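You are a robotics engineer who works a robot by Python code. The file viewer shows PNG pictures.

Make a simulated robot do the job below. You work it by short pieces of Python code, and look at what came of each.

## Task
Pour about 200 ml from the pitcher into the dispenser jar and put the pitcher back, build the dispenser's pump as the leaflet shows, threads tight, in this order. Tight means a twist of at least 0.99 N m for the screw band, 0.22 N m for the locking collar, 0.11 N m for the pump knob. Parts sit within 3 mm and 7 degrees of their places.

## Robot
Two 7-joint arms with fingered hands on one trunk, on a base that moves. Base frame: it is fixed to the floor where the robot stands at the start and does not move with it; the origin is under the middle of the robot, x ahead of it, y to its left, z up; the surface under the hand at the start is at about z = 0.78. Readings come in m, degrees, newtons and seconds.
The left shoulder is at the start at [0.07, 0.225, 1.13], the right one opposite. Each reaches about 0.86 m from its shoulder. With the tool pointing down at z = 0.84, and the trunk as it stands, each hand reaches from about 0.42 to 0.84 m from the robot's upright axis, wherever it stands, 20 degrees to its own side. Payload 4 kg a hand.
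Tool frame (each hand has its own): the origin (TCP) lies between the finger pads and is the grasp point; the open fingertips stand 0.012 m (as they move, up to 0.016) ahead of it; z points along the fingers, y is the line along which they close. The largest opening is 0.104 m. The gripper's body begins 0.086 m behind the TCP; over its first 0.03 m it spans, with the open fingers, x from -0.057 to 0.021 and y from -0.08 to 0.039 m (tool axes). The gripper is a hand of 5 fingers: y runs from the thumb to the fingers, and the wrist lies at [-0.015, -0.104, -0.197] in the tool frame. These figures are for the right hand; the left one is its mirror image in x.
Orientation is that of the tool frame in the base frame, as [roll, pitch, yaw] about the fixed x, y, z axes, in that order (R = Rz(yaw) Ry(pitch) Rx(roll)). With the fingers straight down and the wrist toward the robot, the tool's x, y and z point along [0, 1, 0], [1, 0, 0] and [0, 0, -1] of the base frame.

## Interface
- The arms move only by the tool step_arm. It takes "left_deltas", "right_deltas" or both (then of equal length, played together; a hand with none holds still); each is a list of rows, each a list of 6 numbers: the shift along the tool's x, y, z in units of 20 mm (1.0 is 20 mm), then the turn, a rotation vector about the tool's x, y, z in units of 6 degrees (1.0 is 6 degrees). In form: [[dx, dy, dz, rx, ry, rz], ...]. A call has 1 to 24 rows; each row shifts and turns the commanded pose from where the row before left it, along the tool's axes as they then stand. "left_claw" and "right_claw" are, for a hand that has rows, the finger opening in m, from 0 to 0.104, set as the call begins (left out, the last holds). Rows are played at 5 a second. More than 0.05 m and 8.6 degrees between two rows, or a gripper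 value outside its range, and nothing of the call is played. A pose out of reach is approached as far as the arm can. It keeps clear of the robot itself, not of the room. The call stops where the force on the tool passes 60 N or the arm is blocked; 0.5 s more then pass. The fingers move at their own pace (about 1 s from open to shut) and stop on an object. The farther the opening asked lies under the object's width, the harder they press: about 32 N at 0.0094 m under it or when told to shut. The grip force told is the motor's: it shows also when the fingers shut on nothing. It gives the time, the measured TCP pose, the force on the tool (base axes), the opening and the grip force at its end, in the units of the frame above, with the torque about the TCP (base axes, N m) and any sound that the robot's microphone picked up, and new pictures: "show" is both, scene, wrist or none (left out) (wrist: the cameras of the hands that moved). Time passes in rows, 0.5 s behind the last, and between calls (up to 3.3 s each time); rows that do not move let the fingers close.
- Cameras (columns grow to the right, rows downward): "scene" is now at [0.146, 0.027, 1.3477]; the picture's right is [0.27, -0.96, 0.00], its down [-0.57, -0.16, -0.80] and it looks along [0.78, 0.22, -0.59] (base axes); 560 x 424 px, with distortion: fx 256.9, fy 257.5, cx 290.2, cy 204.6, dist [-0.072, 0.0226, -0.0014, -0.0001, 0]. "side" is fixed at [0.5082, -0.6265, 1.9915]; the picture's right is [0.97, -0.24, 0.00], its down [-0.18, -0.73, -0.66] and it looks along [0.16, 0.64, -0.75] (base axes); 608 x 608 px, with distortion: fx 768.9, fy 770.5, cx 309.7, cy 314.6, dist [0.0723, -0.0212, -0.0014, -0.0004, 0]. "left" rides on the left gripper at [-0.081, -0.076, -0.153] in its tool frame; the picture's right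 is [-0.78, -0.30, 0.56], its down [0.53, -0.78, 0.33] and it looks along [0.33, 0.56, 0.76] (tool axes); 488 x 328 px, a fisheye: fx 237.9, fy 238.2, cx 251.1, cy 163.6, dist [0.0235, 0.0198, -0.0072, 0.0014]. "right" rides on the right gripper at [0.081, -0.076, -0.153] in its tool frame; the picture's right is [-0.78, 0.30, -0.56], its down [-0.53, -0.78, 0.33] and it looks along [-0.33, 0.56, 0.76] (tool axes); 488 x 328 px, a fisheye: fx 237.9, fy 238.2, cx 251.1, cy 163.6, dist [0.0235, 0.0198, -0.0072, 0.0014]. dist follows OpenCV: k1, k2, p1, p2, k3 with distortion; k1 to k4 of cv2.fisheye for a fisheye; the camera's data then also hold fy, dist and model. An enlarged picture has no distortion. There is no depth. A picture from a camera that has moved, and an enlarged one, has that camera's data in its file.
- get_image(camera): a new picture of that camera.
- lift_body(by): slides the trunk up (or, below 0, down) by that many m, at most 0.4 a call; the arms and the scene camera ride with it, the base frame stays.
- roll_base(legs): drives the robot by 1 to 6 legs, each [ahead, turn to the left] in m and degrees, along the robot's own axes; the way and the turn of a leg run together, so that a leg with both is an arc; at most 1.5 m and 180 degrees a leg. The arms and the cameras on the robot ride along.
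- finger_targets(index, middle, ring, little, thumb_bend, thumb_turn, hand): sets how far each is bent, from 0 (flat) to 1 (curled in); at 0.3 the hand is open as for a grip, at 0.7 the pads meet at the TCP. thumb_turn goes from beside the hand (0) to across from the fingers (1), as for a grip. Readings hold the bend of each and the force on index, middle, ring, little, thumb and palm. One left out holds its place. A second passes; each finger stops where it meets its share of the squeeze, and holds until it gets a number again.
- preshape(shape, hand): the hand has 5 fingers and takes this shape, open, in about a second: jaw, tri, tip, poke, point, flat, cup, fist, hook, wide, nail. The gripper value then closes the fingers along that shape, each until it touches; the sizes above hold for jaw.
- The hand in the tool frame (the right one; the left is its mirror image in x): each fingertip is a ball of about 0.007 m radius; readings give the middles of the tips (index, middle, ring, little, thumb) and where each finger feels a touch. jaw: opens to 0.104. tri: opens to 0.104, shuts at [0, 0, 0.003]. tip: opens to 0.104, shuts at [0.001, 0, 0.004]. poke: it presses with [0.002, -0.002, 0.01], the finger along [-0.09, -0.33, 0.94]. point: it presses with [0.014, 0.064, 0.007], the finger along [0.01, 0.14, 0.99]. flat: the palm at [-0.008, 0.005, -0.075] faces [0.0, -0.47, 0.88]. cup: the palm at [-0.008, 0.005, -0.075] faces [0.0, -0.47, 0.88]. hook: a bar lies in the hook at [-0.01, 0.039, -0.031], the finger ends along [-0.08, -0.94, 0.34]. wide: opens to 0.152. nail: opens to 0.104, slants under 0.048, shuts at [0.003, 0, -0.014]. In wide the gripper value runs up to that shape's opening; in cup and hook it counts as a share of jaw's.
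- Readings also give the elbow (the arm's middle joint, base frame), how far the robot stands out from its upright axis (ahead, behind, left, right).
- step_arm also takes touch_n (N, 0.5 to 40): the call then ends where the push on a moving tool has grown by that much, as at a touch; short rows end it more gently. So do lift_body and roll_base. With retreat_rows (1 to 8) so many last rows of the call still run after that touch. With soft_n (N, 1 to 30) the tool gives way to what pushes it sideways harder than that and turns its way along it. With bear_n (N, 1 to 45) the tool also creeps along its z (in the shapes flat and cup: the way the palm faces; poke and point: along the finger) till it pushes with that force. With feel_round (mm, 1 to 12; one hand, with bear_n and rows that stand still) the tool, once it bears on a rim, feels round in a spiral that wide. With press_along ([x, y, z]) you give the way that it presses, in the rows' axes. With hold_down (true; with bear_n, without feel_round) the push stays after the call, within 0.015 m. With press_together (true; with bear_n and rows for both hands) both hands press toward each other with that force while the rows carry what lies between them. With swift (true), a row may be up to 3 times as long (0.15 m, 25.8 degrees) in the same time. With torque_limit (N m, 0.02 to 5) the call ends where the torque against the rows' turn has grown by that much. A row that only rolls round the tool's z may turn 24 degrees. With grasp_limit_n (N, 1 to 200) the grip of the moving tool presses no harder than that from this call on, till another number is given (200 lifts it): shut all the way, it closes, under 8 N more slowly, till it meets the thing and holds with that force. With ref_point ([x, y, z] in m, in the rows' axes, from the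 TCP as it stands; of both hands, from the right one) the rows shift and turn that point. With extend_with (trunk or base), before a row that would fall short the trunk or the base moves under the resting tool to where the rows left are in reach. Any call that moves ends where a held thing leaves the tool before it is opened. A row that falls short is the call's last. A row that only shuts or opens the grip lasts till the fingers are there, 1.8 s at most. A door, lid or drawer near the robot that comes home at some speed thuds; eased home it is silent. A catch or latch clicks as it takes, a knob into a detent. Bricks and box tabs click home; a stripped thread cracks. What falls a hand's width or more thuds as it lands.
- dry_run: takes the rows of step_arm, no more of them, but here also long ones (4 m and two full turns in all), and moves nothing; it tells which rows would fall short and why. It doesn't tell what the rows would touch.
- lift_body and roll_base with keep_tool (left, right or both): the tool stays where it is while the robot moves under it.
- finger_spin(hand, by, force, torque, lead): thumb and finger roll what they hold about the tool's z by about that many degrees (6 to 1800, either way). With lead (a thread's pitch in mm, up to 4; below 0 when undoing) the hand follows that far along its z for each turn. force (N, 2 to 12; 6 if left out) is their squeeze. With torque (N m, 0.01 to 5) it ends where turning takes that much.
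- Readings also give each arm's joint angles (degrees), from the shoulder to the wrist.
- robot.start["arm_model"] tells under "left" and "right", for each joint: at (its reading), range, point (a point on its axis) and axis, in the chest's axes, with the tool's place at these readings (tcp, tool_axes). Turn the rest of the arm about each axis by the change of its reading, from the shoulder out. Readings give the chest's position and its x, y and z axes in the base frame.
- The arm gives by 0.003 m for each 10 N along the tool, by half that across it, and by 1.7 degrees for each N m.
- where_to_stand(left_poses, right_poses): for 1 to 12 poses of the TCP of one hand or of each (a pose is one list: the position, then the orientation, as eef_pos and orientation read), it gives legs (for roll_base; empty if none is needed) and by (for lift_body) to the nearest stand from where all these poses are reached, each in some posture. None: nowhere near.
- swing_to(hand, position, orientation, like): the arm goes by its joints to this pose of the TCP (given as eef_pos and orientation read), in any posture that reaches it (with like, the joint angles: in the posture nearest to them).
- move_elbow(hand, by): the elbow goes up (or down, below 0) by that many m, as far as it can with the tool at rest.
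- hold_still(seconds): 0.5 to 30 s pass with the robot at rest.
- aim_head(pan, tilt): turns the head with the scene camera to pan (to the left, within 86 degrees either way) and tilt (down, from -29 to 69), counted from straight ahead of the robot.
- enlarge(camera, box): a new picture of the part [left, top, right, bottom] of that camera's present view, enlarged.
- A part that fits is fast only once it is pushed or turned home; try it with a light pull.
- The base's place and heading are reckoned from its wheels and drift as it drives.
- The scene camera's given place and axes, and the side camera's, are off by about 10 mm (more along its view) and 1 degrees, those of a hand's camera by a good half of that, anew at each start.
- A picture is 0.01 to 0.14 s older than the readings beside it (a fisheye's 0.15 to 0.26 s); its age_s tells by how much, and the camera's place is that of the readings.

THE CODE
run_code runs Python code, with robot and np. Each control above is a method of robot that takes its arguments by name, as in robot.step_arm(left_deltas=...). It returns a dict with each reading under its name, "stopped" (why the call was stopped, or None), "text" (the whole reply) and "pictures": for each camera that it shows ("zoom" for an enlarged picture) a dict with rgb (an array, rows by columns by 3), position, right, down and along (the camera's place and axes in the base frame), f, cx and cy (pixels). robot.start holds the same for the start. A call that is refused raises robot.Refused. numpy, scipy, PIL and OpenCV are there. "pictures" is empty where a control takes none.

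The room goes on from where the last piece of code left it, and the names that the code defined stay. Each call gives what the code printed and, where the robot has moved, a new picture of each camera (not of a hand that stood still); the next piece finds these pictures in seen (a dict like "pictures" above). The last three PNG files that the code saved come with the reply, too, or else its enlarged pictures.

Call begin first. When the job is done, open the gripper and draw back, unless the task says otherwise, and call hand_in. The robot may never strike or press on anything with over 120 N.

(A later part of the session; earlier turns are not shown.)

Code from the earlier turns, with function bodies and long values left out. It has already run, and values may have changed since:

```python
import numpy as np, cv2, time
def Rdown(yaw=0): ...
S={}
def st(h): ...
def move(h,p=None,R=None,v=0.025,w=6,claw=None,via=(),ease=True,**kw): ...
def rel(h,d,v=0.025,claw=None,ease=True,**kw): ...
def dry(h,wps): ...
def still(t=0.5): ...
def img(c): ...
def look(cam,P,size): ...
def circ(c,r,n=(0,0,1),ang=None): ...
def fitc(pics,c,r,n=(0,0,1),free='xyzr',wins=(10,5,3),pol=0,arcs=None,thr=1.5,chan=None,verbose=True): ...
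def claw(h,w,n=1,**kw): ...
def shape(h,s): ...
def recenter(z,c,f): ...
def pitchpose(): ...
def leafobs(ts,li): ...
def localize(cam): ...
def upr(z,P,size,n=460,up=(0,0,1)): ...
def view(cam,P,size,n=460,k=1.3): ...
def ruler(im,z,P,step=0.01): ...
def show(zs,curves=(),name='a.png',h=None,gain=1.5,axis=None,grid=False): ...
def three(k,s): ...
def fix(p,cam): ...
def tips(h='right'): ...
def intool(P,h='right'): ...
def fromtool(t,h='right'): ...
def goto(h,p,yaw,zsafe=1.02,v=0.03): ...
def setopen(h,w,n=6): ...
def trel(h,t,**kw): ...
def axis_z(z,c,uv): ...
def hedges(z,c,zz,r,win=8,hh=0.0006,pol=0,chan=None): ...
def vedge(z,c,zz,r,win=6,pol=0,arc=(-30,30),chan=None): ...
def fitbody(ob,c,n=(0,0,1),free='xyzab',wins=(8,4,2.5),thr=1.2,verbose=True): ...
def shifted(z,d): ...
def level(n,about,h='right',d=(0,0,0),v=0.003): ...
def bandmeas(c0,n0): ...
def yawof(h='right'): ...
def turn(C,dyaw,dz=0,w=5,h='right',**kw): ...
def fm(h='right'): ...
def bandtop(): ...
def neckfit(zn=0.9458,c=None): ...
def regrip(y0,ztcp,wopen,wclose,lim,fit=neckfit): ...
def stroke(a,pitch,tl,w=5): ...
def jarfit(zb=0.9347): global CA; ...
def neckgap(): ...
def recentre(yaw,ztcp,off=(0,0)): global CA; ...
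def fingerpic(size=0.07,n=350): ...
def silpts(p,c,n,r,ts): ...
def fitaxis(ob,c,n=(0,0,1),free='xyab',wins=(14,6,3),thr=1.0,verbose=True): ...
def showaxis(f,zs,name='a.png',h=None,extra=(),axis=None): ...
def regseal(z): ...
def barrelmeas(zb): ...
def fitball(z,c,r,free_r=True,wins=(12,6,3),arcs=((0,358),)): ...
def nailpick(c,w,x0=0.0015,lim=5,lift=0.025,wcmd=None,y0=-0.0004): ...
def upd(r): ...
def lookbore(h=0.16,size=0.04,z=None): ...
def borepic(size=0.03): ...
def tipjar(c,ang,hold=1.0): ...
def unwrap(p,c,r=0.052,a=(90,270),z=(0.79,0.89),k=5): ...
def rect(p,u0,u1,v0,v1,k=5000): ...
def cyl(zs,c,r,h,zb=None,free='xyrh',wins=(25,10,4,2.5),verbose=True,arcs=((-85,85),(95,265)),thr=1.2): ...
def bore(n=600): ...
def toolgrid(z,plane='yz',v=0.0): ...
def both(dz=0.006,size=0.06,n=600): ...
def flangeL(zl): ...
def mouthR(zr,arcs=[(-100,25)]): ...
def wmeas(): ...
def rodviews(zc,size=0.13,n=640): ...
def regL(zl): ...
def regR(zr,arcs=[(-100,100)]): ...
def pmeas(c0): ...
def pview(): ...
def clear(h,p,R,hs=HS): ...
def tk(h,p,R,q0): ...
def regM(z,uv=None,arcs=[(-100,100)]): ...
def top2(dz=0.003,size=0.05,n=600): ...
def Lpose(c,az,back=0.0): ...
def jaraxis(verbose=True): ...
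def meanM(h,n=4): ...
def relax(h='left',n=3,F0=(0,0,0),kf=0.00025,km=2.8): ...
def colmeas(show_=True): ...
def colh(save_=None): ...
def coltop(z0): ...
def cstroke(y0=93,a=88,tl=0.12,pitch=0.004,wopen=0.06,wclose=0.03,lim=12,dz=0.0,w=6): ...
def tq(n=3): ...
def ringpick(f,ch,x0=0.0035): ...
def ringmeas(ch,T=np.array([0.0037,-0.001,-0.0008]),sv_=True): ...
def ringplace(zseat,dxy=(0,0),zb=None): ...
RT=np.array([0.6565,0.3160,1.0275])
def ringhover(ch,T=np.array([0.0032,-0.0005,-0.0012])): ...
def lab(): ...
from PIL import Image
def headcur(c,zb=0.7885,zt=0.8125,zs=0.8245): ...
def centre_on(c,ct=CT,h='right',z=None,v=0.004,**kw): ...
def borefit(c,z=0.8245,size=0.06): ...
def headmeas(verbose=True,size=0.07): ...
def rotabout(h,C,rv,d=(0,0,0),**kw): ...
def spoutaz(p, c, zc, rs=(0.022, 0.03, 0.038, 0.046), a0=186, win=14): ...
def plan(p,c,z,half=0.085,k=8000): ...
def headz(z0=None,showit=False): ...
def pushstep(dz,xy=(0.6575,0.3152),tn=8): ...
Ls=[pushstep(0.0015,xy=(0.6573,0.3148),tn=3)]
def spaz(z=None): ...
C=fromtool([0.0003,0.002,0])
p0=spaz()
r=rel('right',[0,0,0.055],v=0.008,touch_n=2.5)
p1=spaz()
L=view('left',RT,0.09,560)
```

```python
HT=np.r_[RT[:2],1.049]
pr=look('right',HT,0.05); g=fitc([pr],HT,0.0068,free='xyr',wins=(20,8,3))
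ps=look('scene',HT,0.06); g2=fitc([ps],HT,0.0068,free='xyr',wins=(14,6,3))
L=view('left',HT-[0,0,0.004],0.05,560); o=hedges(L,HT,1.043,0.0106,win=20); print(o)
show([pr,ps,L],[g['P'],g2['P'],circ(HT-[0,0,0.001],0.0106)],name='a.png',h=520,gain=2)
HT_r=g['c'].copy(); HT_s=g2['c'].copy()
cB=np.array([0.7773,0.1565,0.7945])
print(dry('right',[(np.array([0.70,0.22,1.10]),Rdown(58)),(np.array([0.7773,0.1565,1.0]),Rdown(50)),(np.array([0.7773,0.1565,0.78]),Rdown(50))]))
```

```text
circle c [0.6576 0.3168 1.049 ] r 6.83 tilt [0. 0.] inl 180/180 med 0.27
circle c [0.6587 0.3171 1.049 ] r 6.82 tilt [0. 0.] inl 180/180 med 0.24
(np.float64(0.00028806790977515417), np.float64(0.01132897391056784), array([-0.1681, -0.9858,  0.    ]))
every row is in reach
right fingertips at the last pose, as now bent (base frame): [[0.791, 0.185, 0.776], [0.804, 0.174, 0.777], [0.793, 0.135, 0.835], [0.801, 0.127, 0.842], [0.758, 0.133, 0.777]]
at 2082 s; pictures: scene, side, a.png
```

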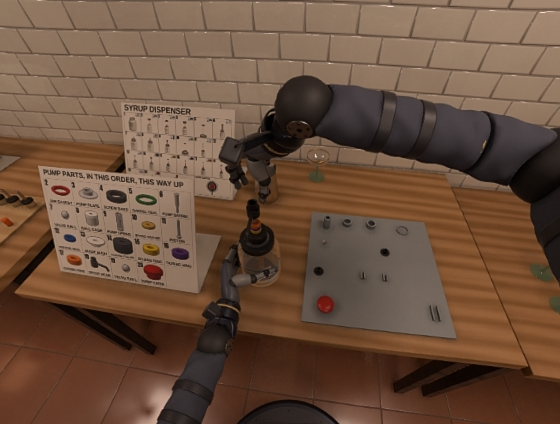

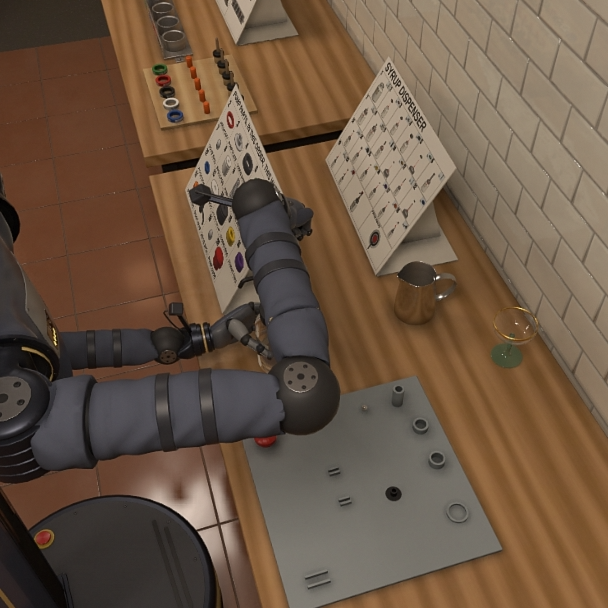

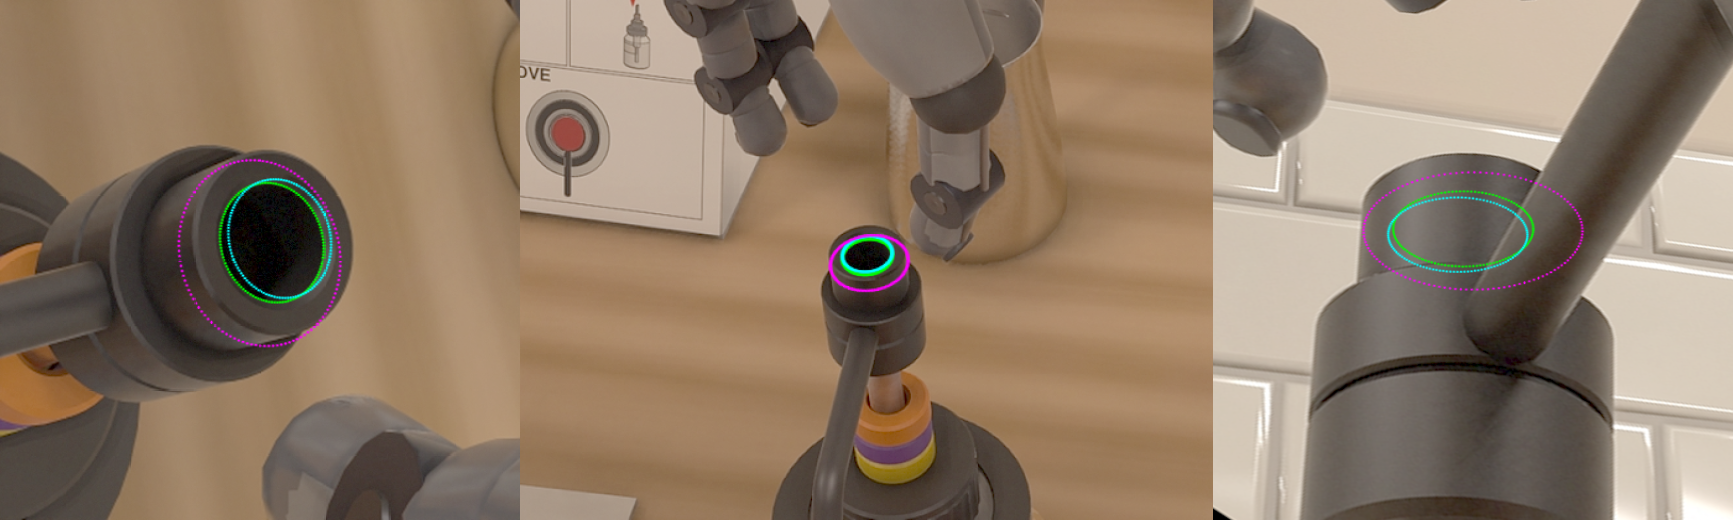

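```python
HT=np.array([0.6570,0.3167,1.050])
r=move('right',np.array([0.7773,0.1565,0.90]),Rdown(62),v=0.03,via=[(np.array([0.67,0.30,1.11]),Rdown(58)),(np.array([0.76,0.17,1.08]),Rdown(62))]); print(r['stopped'])
shape('right','nail'); claw('right',0.024,4)
move('right',np.array([0.7773,0.1565,0.825]),Rdown(62),v=0.012,touch_n=4); move('right',np.array([0.7783,0.1555,0.815]),Rdown(62),v=0.004); still(); st('right'); print(tips())
pb=look('right',cB,0.05); fb=fitball(pb,cB,0.006); print(fb if not isinstance(fb,dict) else {k:v for k,v in fb.items() if k!='P'})
show([pb,look('scene',cB,0.1)],name='a.png',h=520,gain=1.8)
```

```text
None
right pos [0.7793, 0.1564, 0.8155] rpy [179.9, 0.2, 152.0] F [-0.3, 0.8, 0.0] M [0.0, 0.04, 0.01] w 0.0241 g 0.2 ff [0.0, 0.0, 0.0, 0.1, 0.1, 0.0] q [62.0, 32.7, -86.2, 75.4, 76.3, -36.5, -11.0] t 2095.2
[[ 0.003   0.0197 -0.0134]
 [-0.0091 -0.0036 -0.0472]
 [-0.0247 -0.0068 -0.0554]
 [-0.0359 -0.0077 -0.0624]
 [ 0.0032 -0.0197 -0.0147]]
ball c [778.05 156.4  794.5 ] r 5.93 inl 87/117
{'c': array([0.7781, 0.1564, 0.7945]), 'r': np.float64(0.0059333410147082806)}
at 2095 s; pictures: scene, right, side, a.png
```

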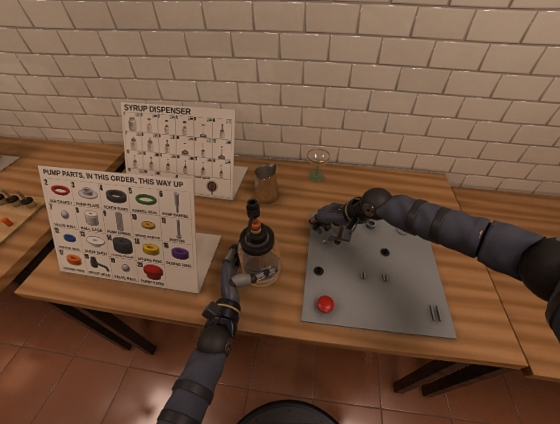

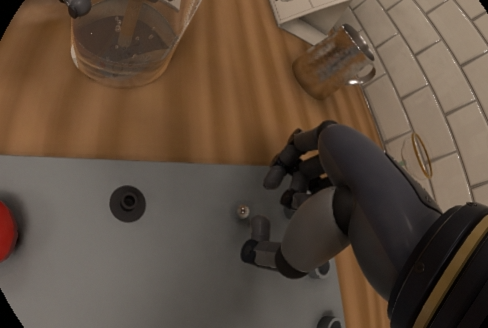

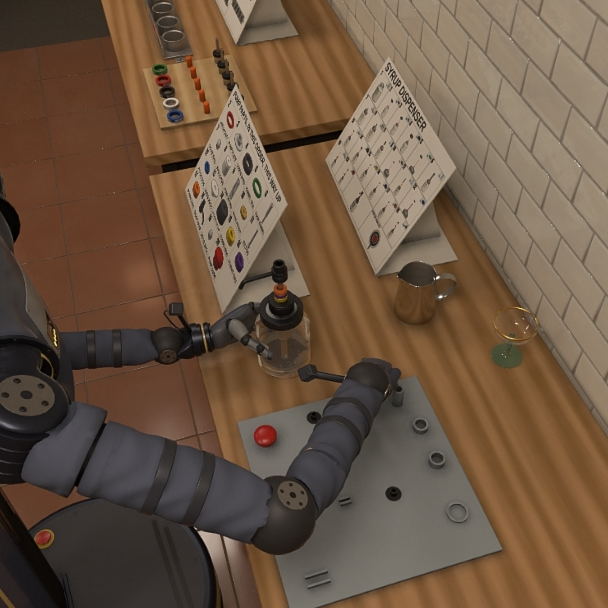

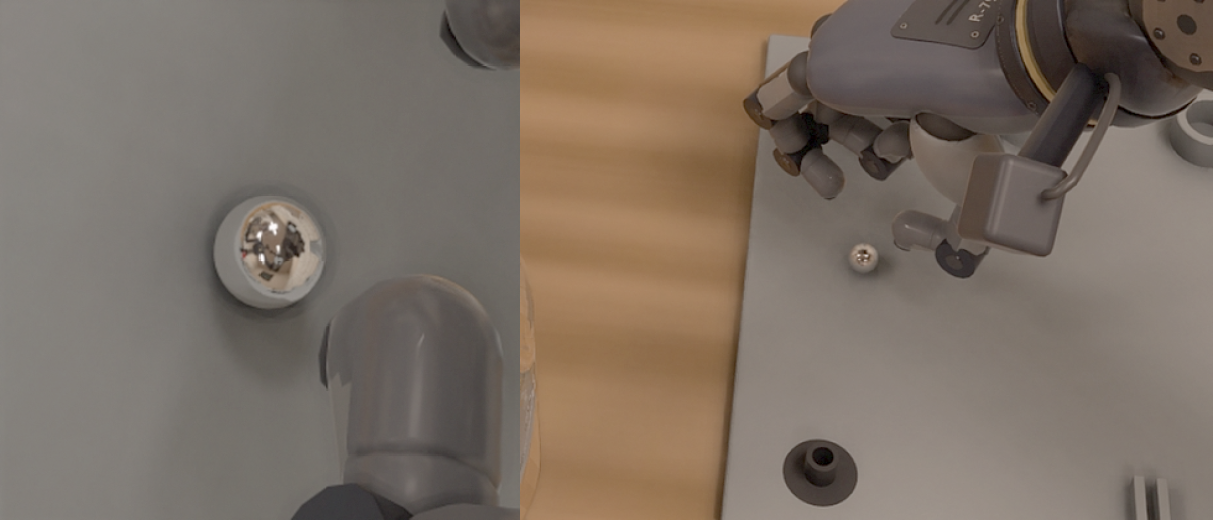

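```python
cB=fb['c']
centre_on(cB,ct=(0.0028,-0.0004),z=0.7875,v=0.004,touch_n=2.5); still(); st('right')
pb=look('right',cB,0.045); fb=fitball(pb,cB,0.006); cB=fb['c']; print(intool(cB))
centre_on(cB,ct=(0.0030,-0.0004),z=0.786,v=0.002,touch_n=2.5); still()
pb=look('right',cB,0.045); fb=fitball(pb,cB,0.006); cB=fb['c']; print(intool(cB)); print(tips()[[0,4]])
T=tips(); 
show([pb,look('scene',cB,0.06)],[np.array([fromtool(T[0]*(1-s)+T[4]*s) for s in np.linspace(0,1,40)])],name='a.png',h=520,gain=1.8)
```

```text
STOPPED: stopped in row 10 (right hand): the force on the tool changed by as much as was asked; the commanded pose now lies on the row's line, as far along as the tool got
right pos [0.7793, 0.1556, 0.7889] rpy [179.7, 0.2, 151.9] F [-1.7, -0.7, -0.2] M [0.05, -0.08, -0.03] w 0.0241 g 0.1 ff [0.0, 0.0, 0.0, 1.7, 0.0, 0.1] q [59.4, 30.9, -85.9, 71.3, 77.2, -34.2, -14.4] t 2098.4
ball c [776.87 156.45 794.5 ] r 5.95 inl 112/119
[ 0.0025 -0.0004 -0.0056]
STOPPED: stopped in row 4 (right hand): the force on the tool changed by as much as was asked; the commanded pose now lies on the row's line, as far along as the tool got
ball c [777.64 156.8  794.5 ] r 5.97 inl 114/120
[ 0.0024  0.0007 -0.0079]
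[[ 0.003   0.0197 -0.0134]
 [ 0.0028 -0.0197 -0.0149]]
at 2100 s; pictures: scene, right, side, a.png
```

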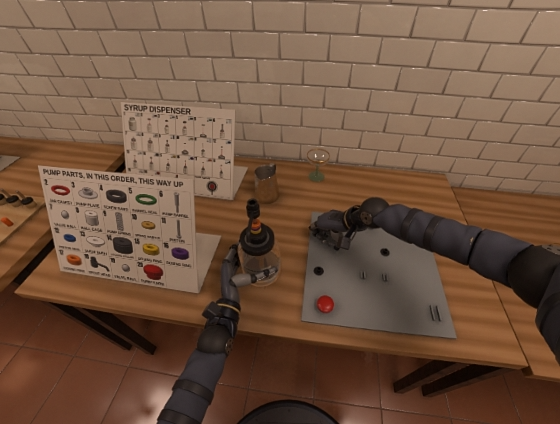

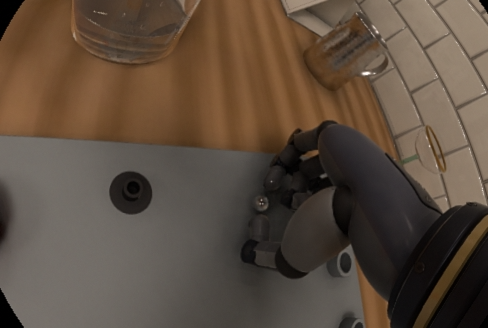

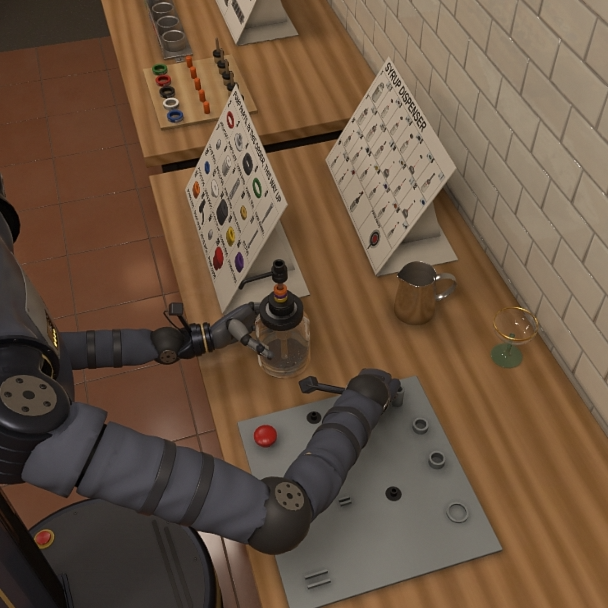

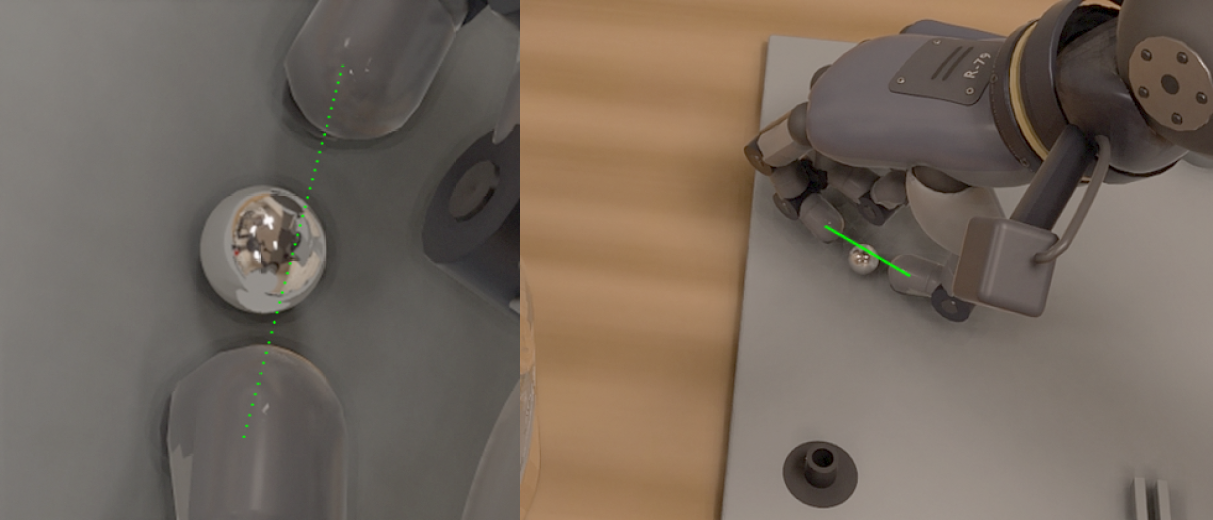

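```python
st('right'); print(S['right_touch'], intool(np.array([0.841,0.155,0.826])))
rel('right',[0,0,0.02],v=0.005); 
print(dry('right',[(np.array([0.778,0.156,0.806]),Rdown(35)),(np.array([0.778,0.156,0.78]),Rdown(35))]))
rotabout('right',np.r_[cB[:2],0.8],[0,0,-27],v=0.01,w=5); still(); st('right'); print(intool(np.array([0.841,0.155,0.826])),intool(np.array([0.865,0.093,0.80])))
r=centre_on(cB,ct=(0.0028,-0.0004),z=0.7875,v=0.003,touch_n=2.5); print(r['stopped']); still(); st('right')
pb=look('right',cB,0.045); fb=fitball(pb,cB,0.006); cB=fb['c']; print(intool(cB))
show([pb,look('scene',cB+[0.03,0,0.01],0.12)],name='a.png',h=520,gain=1.8)
```

```text
right pos [0.7795, 0.1551, 0.7866] rpy [179.5, 0.2, 152.1] F [-1.5, -1.0, 0.5] M [0.04, -0.11, -0.09] w 0.0245 g 0.0 ff [0.0, 0.0, 0.0, 2.1, 0.0, 0.0] q [59.1, 30.9, -85.8, 71.0, 77.6, -33.8, -15.2] t 2100.5
[None, None, None, [-0.0502, 0.0226, -0.046], None] [-0.0545  0.029  -0.039 ]
every row is in reach
right fingertips at the last pose, as now bent (base frame): [[0.793, 0.17, 0.794], [0.78, 0.147, 0.827], [0.787, 0.132, 0.835], [0.792, 0.122, 0.842], [0.761, 0.147, 0.795]]
right pos [0.7792, 0.1532, 0.8057] rpy [179.7, 0.0, 125.3] F [0.2, 0.3, 0.3] M [0.02, 0.0, 0.0] w 0.0245 g 0.0 ff [0.0, 0.1, 0.0, 0.0, 0.0, 0.0] q [55.2, 32.1, -80.3, 82.8, 39.6, -45.3, 37.4] t 2104.9
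[-0.0342  0.0516 -0.02  ] [-0.0987  0.0352  0.0059]
None
right pos [0.78, 0.1569, 0.7871] rpy [179.7, 0.0, 125.3] F [-0.5, 0.5, -0.1] M [-0.03, 0.03, 0.02] w 0.0245 g 0.0 ff [0.0, 0.1, 0.0, 0.0, 0.0, 0.1] q [54.6, 30.8, -81.7, 79.9, 38.8, -42.7, 37.9] t 2107.5
ball c [776.39 157.42 794.5 ] r 5.92 inl 113/115
[ 0.0025 -0.0026 -0.0074]
at 2108 s; pictures: scene, right, side, a.png
```

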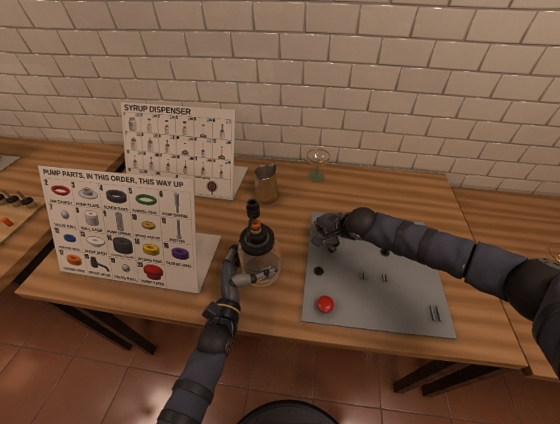

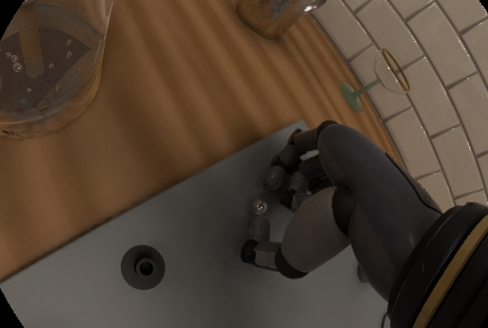

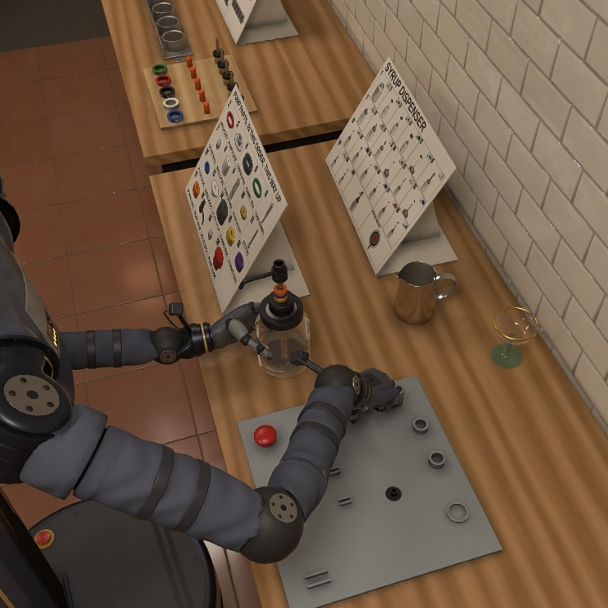

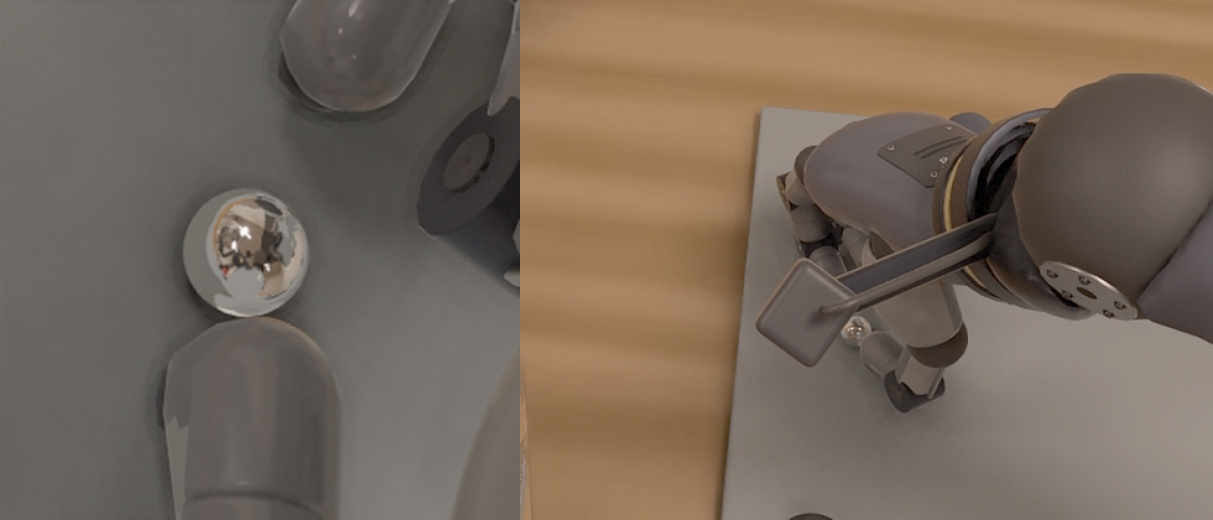

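```python
centre_on(cB,ct=(0.0028,-0.0004),z=0.7862,v=0.002,touch_n=2.5); still()
pb=look('right',cB,0.045); fb=fitball(pb,cB,0.006); cB=fb['c']; print(intool(cB))
r=rel('right',[0,0,-0.007],v=0.001,ease=False,touch_n=2); still(); st('right'); print(S['right_touch'])
pb=look('right',cB,0.045); fb=fitball(pb,cB,0.006); cB=fb['c']; print(intool(cB)); T=tips(); print(T[[0,4]])
show([pb],[np.array([fromtool(T[0]*(1-s)+T[4]*s) for s in np.linspace(0,1,40)])],name='a.png',h=520,gain=1.8)
```

```text
ball c [776.62 156.48 794.5 ] r 5.96 inl 116/117
[ 0.0014  0.0002 -0.007 ]
STOPPED: stopped in row 8 (right hand): the force on the tool changed by as much as was asked; the commanded pose now lies on the row's line, as far along as the tool got
right pos [0.7769, 0.1542, 0.7808] rpy [179.7, 0.0, 125.3] F [0.0, 0.1, -0.7] M [0.01, 0.0, -0.01] w 0.0247 g 0.1 ff [0.0, 0.1, 0.0, 0.0, 0.0, 0.1] q [53.8, 30.7, -81.7, 79.4, 38.1, -42.0, 38.0] t 2112.0
[None, None, None, [-0.0502, 0.0226, -0.046], None]
ball c [775.66 155.97 794.5 ] r 5.95 inl 103/107
[ 0.0022  0.0001 -0.0137]
[[ 0.003   0.0197 -0.0134]
 [ 0.0028 -0.0197 -0.0149]]
at 2112 s; pictures: scene, right, side, a.png
```

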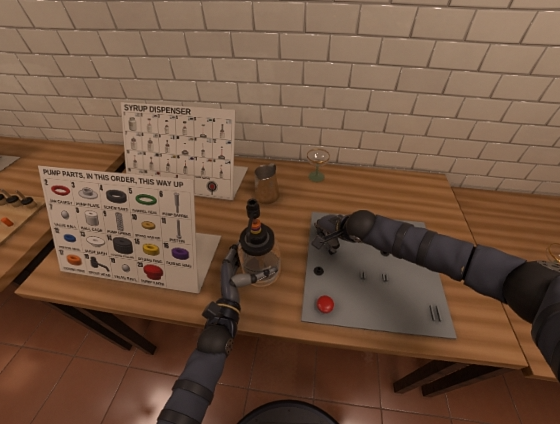

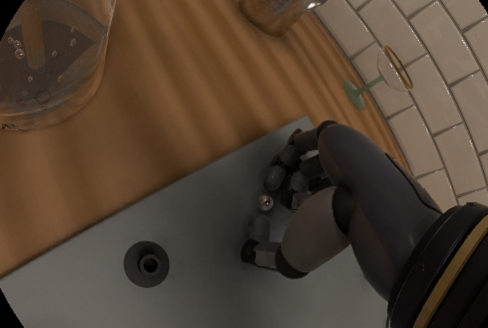

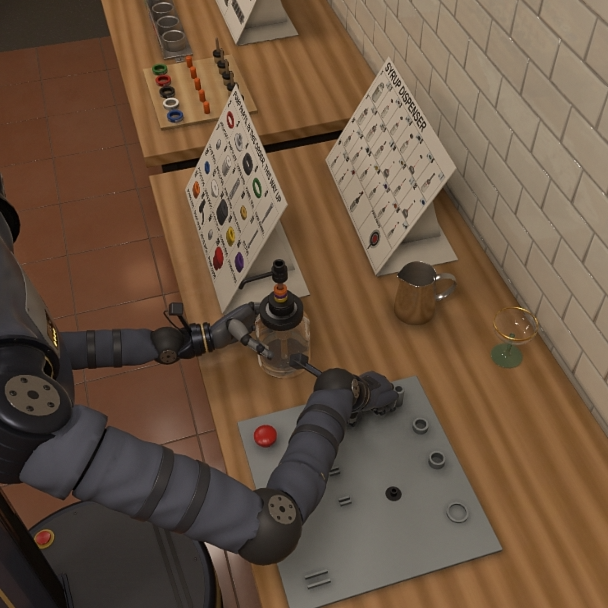

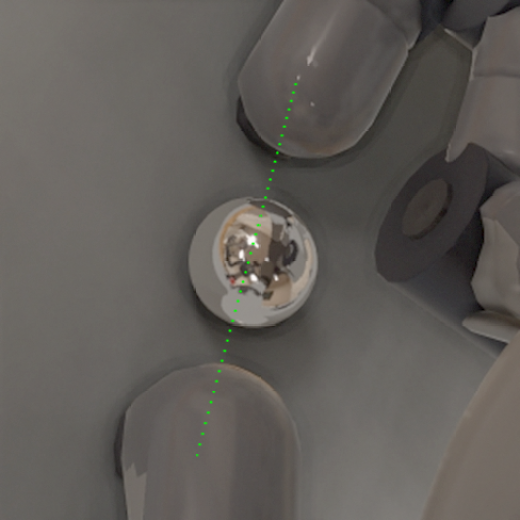

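```python
S['right_touch']=None
upd(robot.step_arm(right_deltas=[[0]*6]*3,bear_n=3)); st('right')
upd(robot.step_arm(right_deltas=[[0]*6]*7,right_claw=0.002,grasp_limit_n=3,bear_n=3)); st('right'); print(tips()[[0,4]].tolist(),S['right_touch'])
rel('right',[0,0,0.012],v=0.003); still(); print(S['right_gripper_width'],S['right_finger forces'],tips()[[0,4]].tolist(),S['right_touch'])
cb=fromtool([0.003,-0.0005,-0.0125]); pb=look('right',cb,0.045); fb=fitball(pb,cb,0.006); print(intool(fb['c'])); T=tips()
pb0=pb
show([pb,look('scene',cb,0.06)],[np.array([fromtool(T[0]*(1-s)+T[4]*s) for s in np.linspace(0,1,40)])],name='a.png',h=520,gain=1.8)
```

```text
right pos [0.7774, 0.1547, 0.7804] rpy [179.7, 0.1, 125.3] F [0.3, -0.6, 2.9] M [0.03, -0.05, -0.04] w 0.0252 g 0.0 ff [3.0, 0.1, 0.0, 0.1, 0.2, 0.1] q [53.7, 30.5, -81.6, 79.1, 38.1, -41.8, 37.9] t 2112.9
right pos [0.7773, 0.1546, 0.7805] rpy [179.7, 0.1, 125.3] F [1.9, 0.5, 3.7] M [0.07, -0.01, 0.0] w 0.009 g 2.3 ff [5.7, 0.0, 0.0, 0.0, 2.5, 0.0] q [53.7, 30.6, -81.5, 79.2, 38.0, -41.9, 38.0] t 2114.6
[[0.0031, 0.01, -0.0139], [0.0018, -0.0127, -0.0145]] [[0.0052, 0.0103, -0.0102], None, None, None, [0.0022, -0.0066, -0.0143]]
0.0084 [2.4, 0.1, 0.0, 0.0, 2.2, 0.1] [[0.0031, 0.01, -0.0139], [0.0034, -0.0124, -0.0165]] [[0.0026, 0.0048, -0.0136], None, None, None, [0.0029, -0.0074, -0.0142]]
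ball c [776.41 156.6  803.39] r 5.48 inl 35/62
[ 0.0023 -0.0002 -0.0125]
at 2117 s; pictures: scene, right, side, a.png
```

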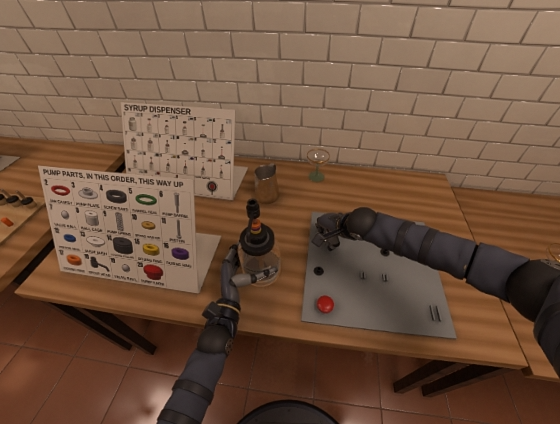

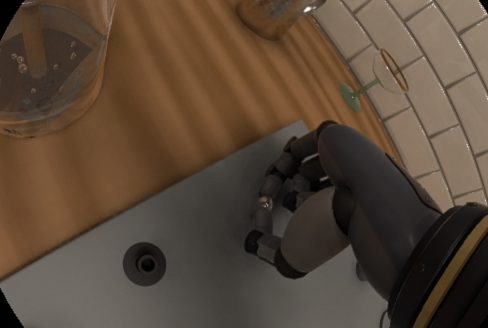

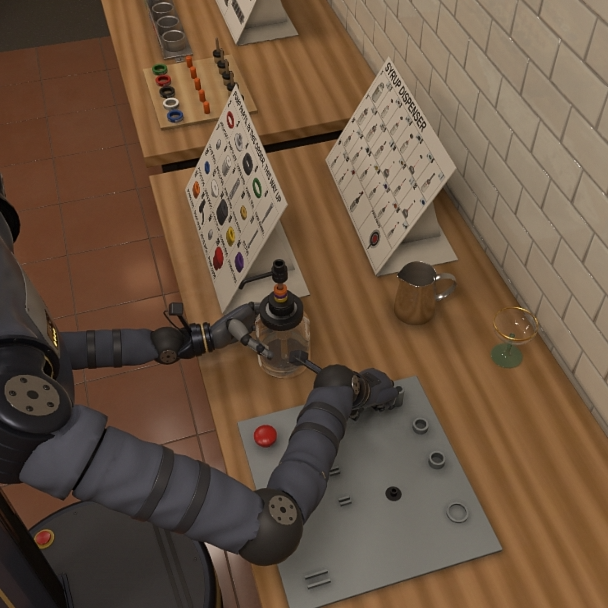

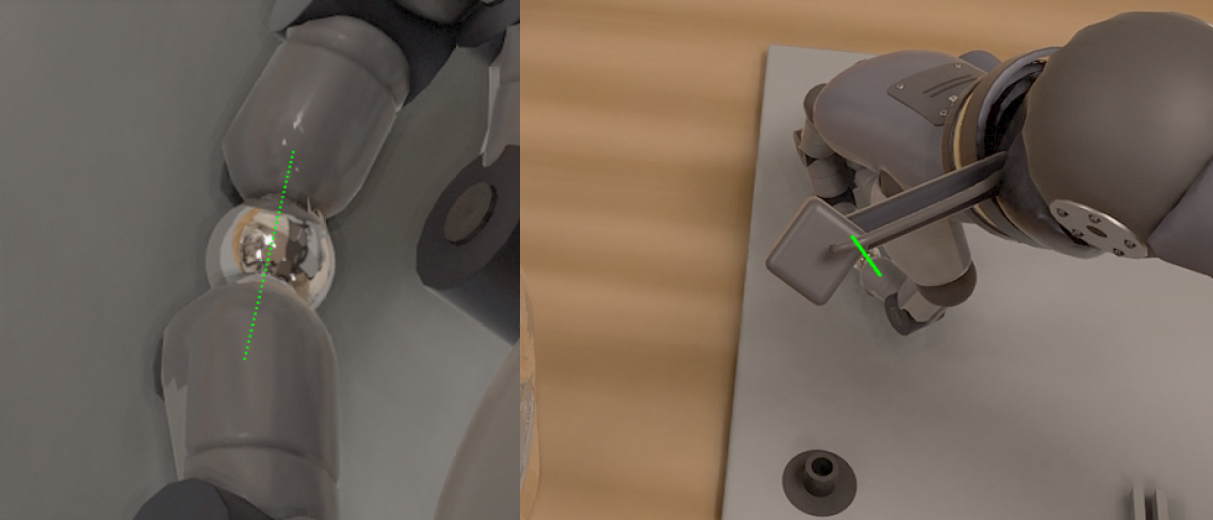

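```python
still(4); print(S['right_gripper_width'],S['right_finger forces'],tips()[[0,4]].tolist(),S['right_touch'])
pb=look('right',fromtool([0.003,-0.0005,-0.0125]),0.045)
show([pb0,pb],name='a.png',h=520,gain=1.8)
wps=[(np.array([0.775,0.16,0.95]),Rdown(40)),(np.array([0.73,0.22,1.075]),Rdown(55)),(np.array([HT[0],HT[1],1.07]),Rdown(62))]
print(dry('right',wps))
```

```text
0.0074 [2.3, 0.0, 0.1, 0.0, 2.1, 0.1] [[0.0038, 0.0106, -0.0125], [0.0027, -0.0141, -0.0148]] [[0.0033, 0.0055, -0.013], None, None, None, [0.0016, -0.0065, -0.0128]]
every row is in reach
right fingertips at the last pose, as now bent (base frame): [[0.661, 0.328, 1.083], [0.665, 0.311, 1.124], [0.679, 0.3, 1.131], [0.689, 0.294, 1.136], [0.65, 0.306, 1.085]]
at 2121 s; pictures: scene, side, a.png
```

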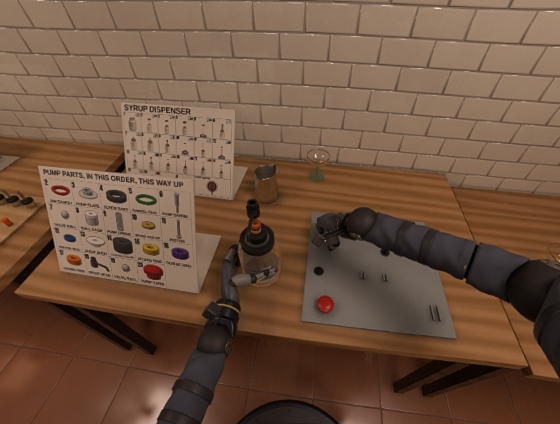

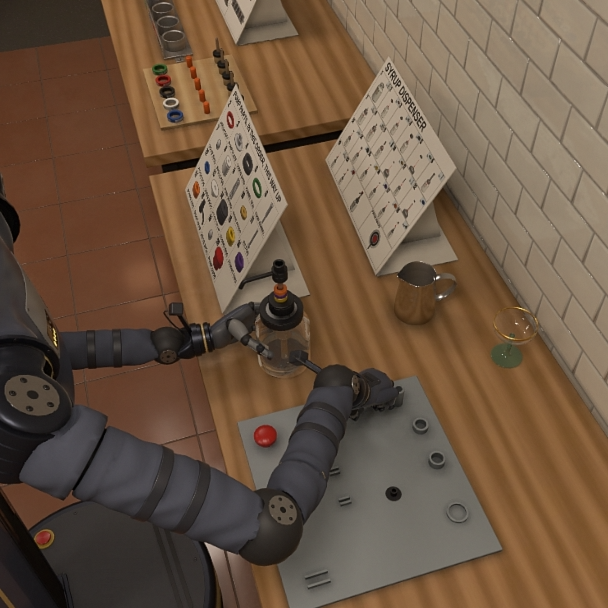

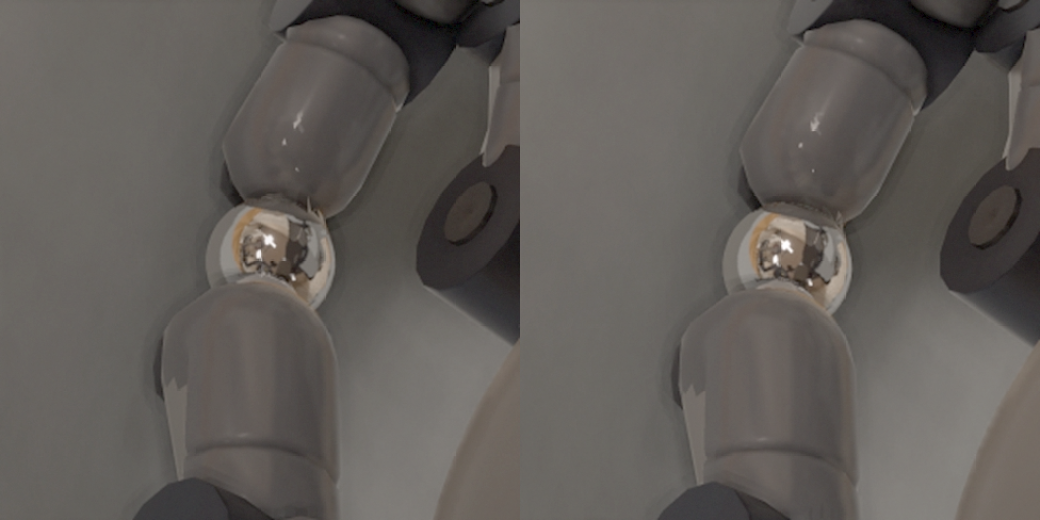

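```python
BT=np.array([0.003,-0.0013,-0.013]); R62=Rdown(62); tgt=HT-R62@np.r_[BT[:2],0]
wps[-1]=(np.r_[tgt[:2],1.066],R62)
r=move('right',wps[-1][0],R62,v=0.03,via=wps[:-1]); print(r['stopped'])
move('right',np.r_[tgt[:2],1.050],R62,v=0.004,touch_n=2); still(); st('right'); print(tips()[[0,4]].tolist(),S['right_touch'])
def ballmeas():
    cb=fromtool(BT); mid=(cb+HT)/2
    L=view('left',mid,0.05,560); Rr=view('right',mid,0.05,560); Sc=view('scene',mid,0.06,560)
    return cb,L,Rr,Sc
cb,L,Rr,Sc=ballmeas(); print(cb)
show([L,Rr,Sc],[circ(HT,0.0068),circ(cb,0.006)],name='a.png',h=520,gain=2)
```

```text
None
right pos [0.6626, 0.3145, 1.0519] rpy [-179.8, -0.2, 151.9] F [0.0, -0.5, -0.3] M [-0.01, -0.01, 0.01] w 0.0073 g 3.3 ff [2.2, 0.0, 0.1, 0.0, 2.4, 0.0] q [80.0, 18.1, -76.8, 99.1, 64.9, -68.5, 29.0] t 2127.4
[[0.0038, 0.0106, -0.0125], [0.0032, -0.0124, -0.0148]] [[0.0027, 0.0046, -0.0137], None, None, None, [0.002, -0.0063, -0.0149]]
[0.6594 0.3148 1.0649]
at 2127 s; pictures: scene, right, side, a.png
```

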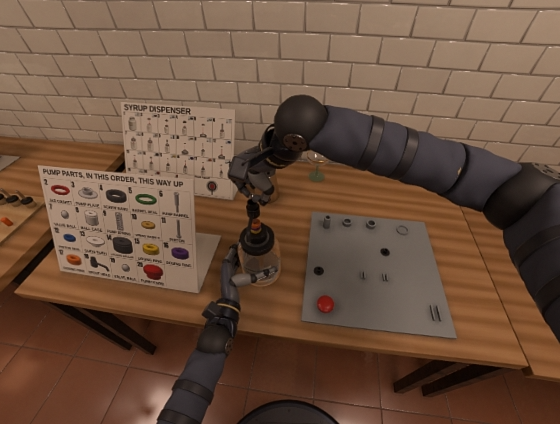

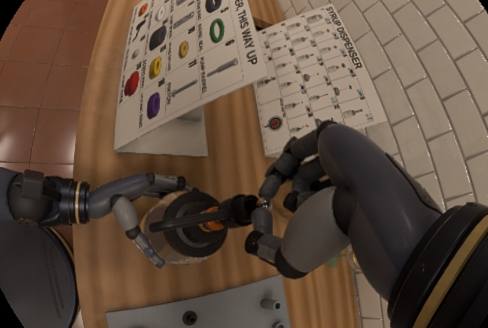

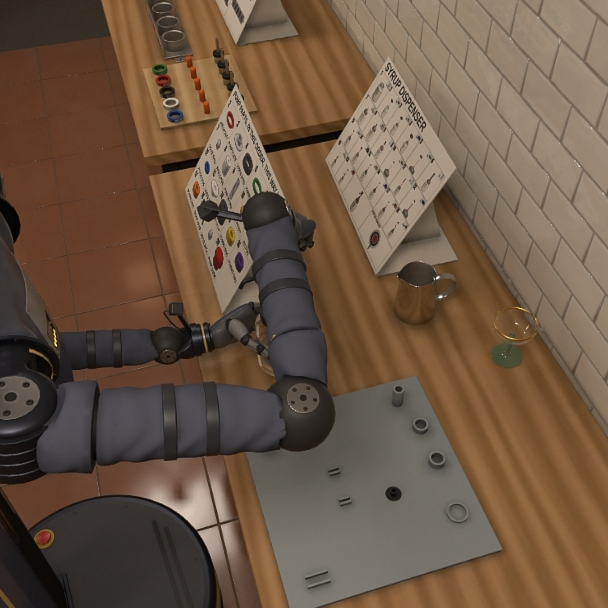

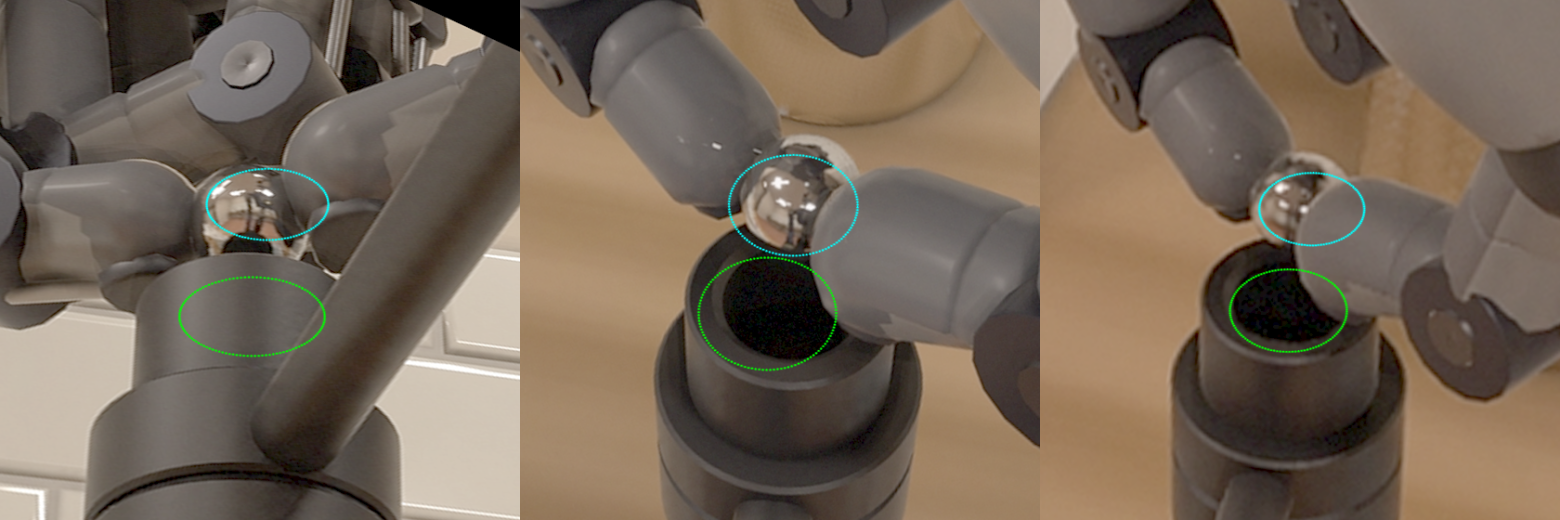

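```python
def tri3(obs):
    A=np.zeros((3,3));b=np.zeros(3)
    for p,uv in obs:
        d=np.array(p['along'])+np.array(p['right'])*(uv[0]-p['cx'])/p['f']+np.array(p['down'])*(uv[1]-p['cy'])/p['f']; d/=np.linalg.norm(d)
        M=np.eye(3)-np.outer(d,d); A+=M; b+=M@np.array(p['position'])
    return np.linalg.solve(A,b)
k=560/520
B=tri3([(L,np.array([250,222])*k),(Rr,np.array([280,193])*k),(Sc,np.array([258,197])*k)])
Hh=tri3([(L,np.array([246,313])*k),(Rr,np.array([270,300])*k),(Sc,np.array([248,298])*k)])
print(B,Hh,B-Hh)
d=Hh-B
r=rel('right',[d[0],d[1],-0.004],v=0.002,touch_n=1.5); print(r['stopped']); still(); st('right')
cb,L,Rr,Sc=ballmeas(); print(cb)
show([L,Rr,Sc],name='a.png',h=520,gain=2)
```

```text
[0.6613 0.316  1.0642] [0.6581 0.3163 1.0511] [ 0.0032 -0.0003  0.0131]
None
right pos [0.6588, 0.3165, 1.0482] rpy [-179.8, -0.2, 151.9] F [-0.4, 0.4, 1.0] M [-0.02, -0.01, 0.0] w 0.0073 g 3.2 ff [2.2, 0.0, 0.0, 0.0, 2.2, 0.0] q [79.5, 18.1, -77.1, 99.6, 64.2, -68.4, 29.7] t 2129.4
[0.6556 0.3168 1.0612]
at 2129 s; pictures: scene, right, side, a.png
```

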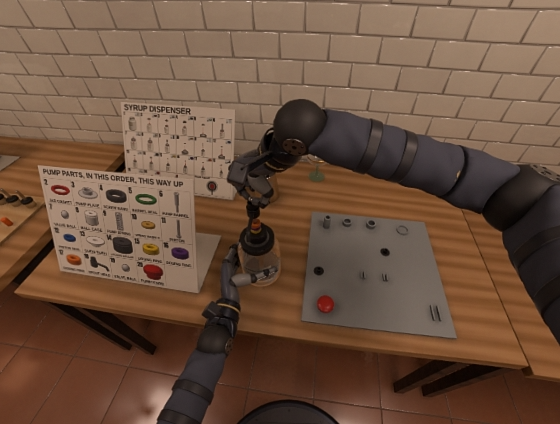

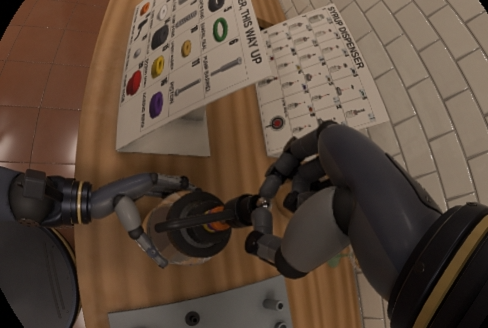

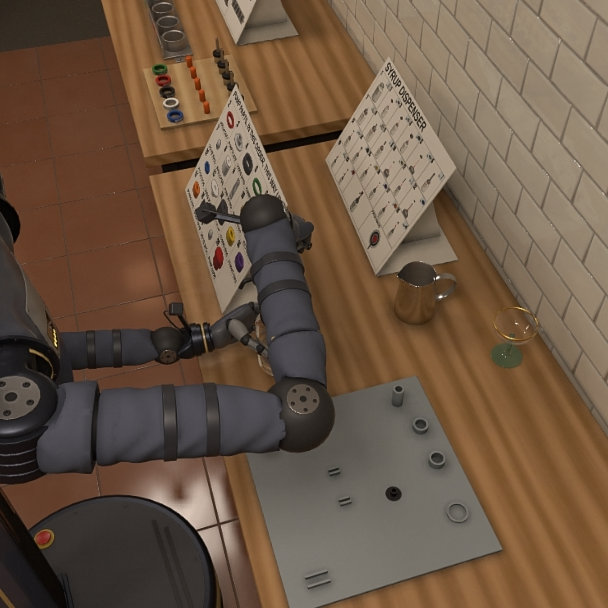

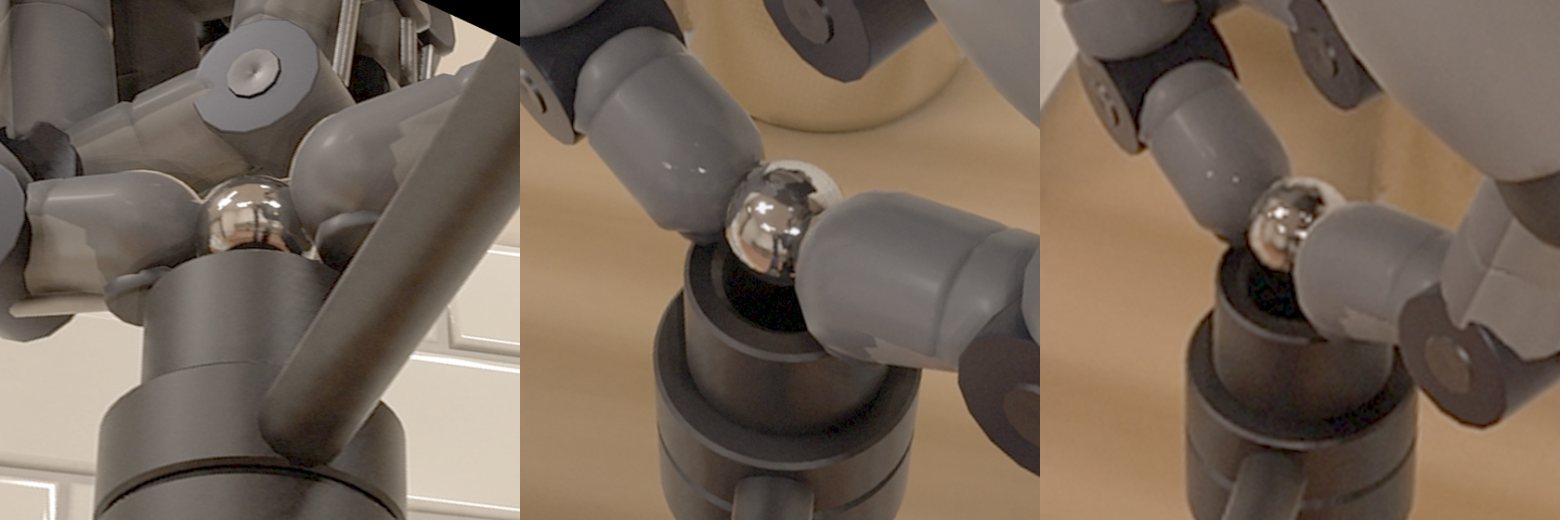

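```python
B=tri3([(L,np.array([254,230])*k),(Rr,np.array([265,218])*k),(Sc,np.array([257,222])*k)])
Hh=tri3([(L,np.array([252,310])*k),(Rr,np.array([267,275])*k),(Sc,np.array([260,280])*k)])
print(B,Hh,B-Hh); d=Hh-B
assert np.hypot(*d[:2])<0.002
r=rel('right',[0.7*d[0],0.7*d[1],d[2]+0.0068],v=0.001,ease=False,touch_n=1.5); print(r['stopped']); still(); st('right')
cb,L0,Rr0,Sc0=ballmeas()
r=claw('right',0.016,5); st('right')
cb,L,Rr,Sc=ballmeas()
show([Rr0,Rr,Sc],name='a.png',h=520,gain=2)
```

```text
[0.6577 0.3171 1.0601] [0.658  0.317  1.0508] [-0.0002  0.0001  0.0093]
None
right pos [0.6593, 0.3162, 1.0452] rpy [-179.8, -0.2, 151.9] F [0.2, -0.5, 1.0] M [0.0, 0.02, 0.01] w 0.0074 g 3.4 ff [3.4, 0.0, 0.1, 0.0, 2.4, 0.0] q [79.3, 18.2, -77.2, 99.6, 64.1, -68.2, 29.6] t 2130.8
right pos [0.6594, 0.3162, 1.0448] rpy [-179.8, -0.2, 151.9] F [0.2, 0.4, -0.2] M [-0.01, 0.03, 0.0] w 0.0171 g 0.1 ff [0.0, 0.0, 0.1, 0.1, 0.1, 0.0] q [79.3, 18.2, -77.2, 99.6, 64.0, -68.2, 29.6] t 2132.7
at 2133 s; pictures: scene, right, side, a.png
```

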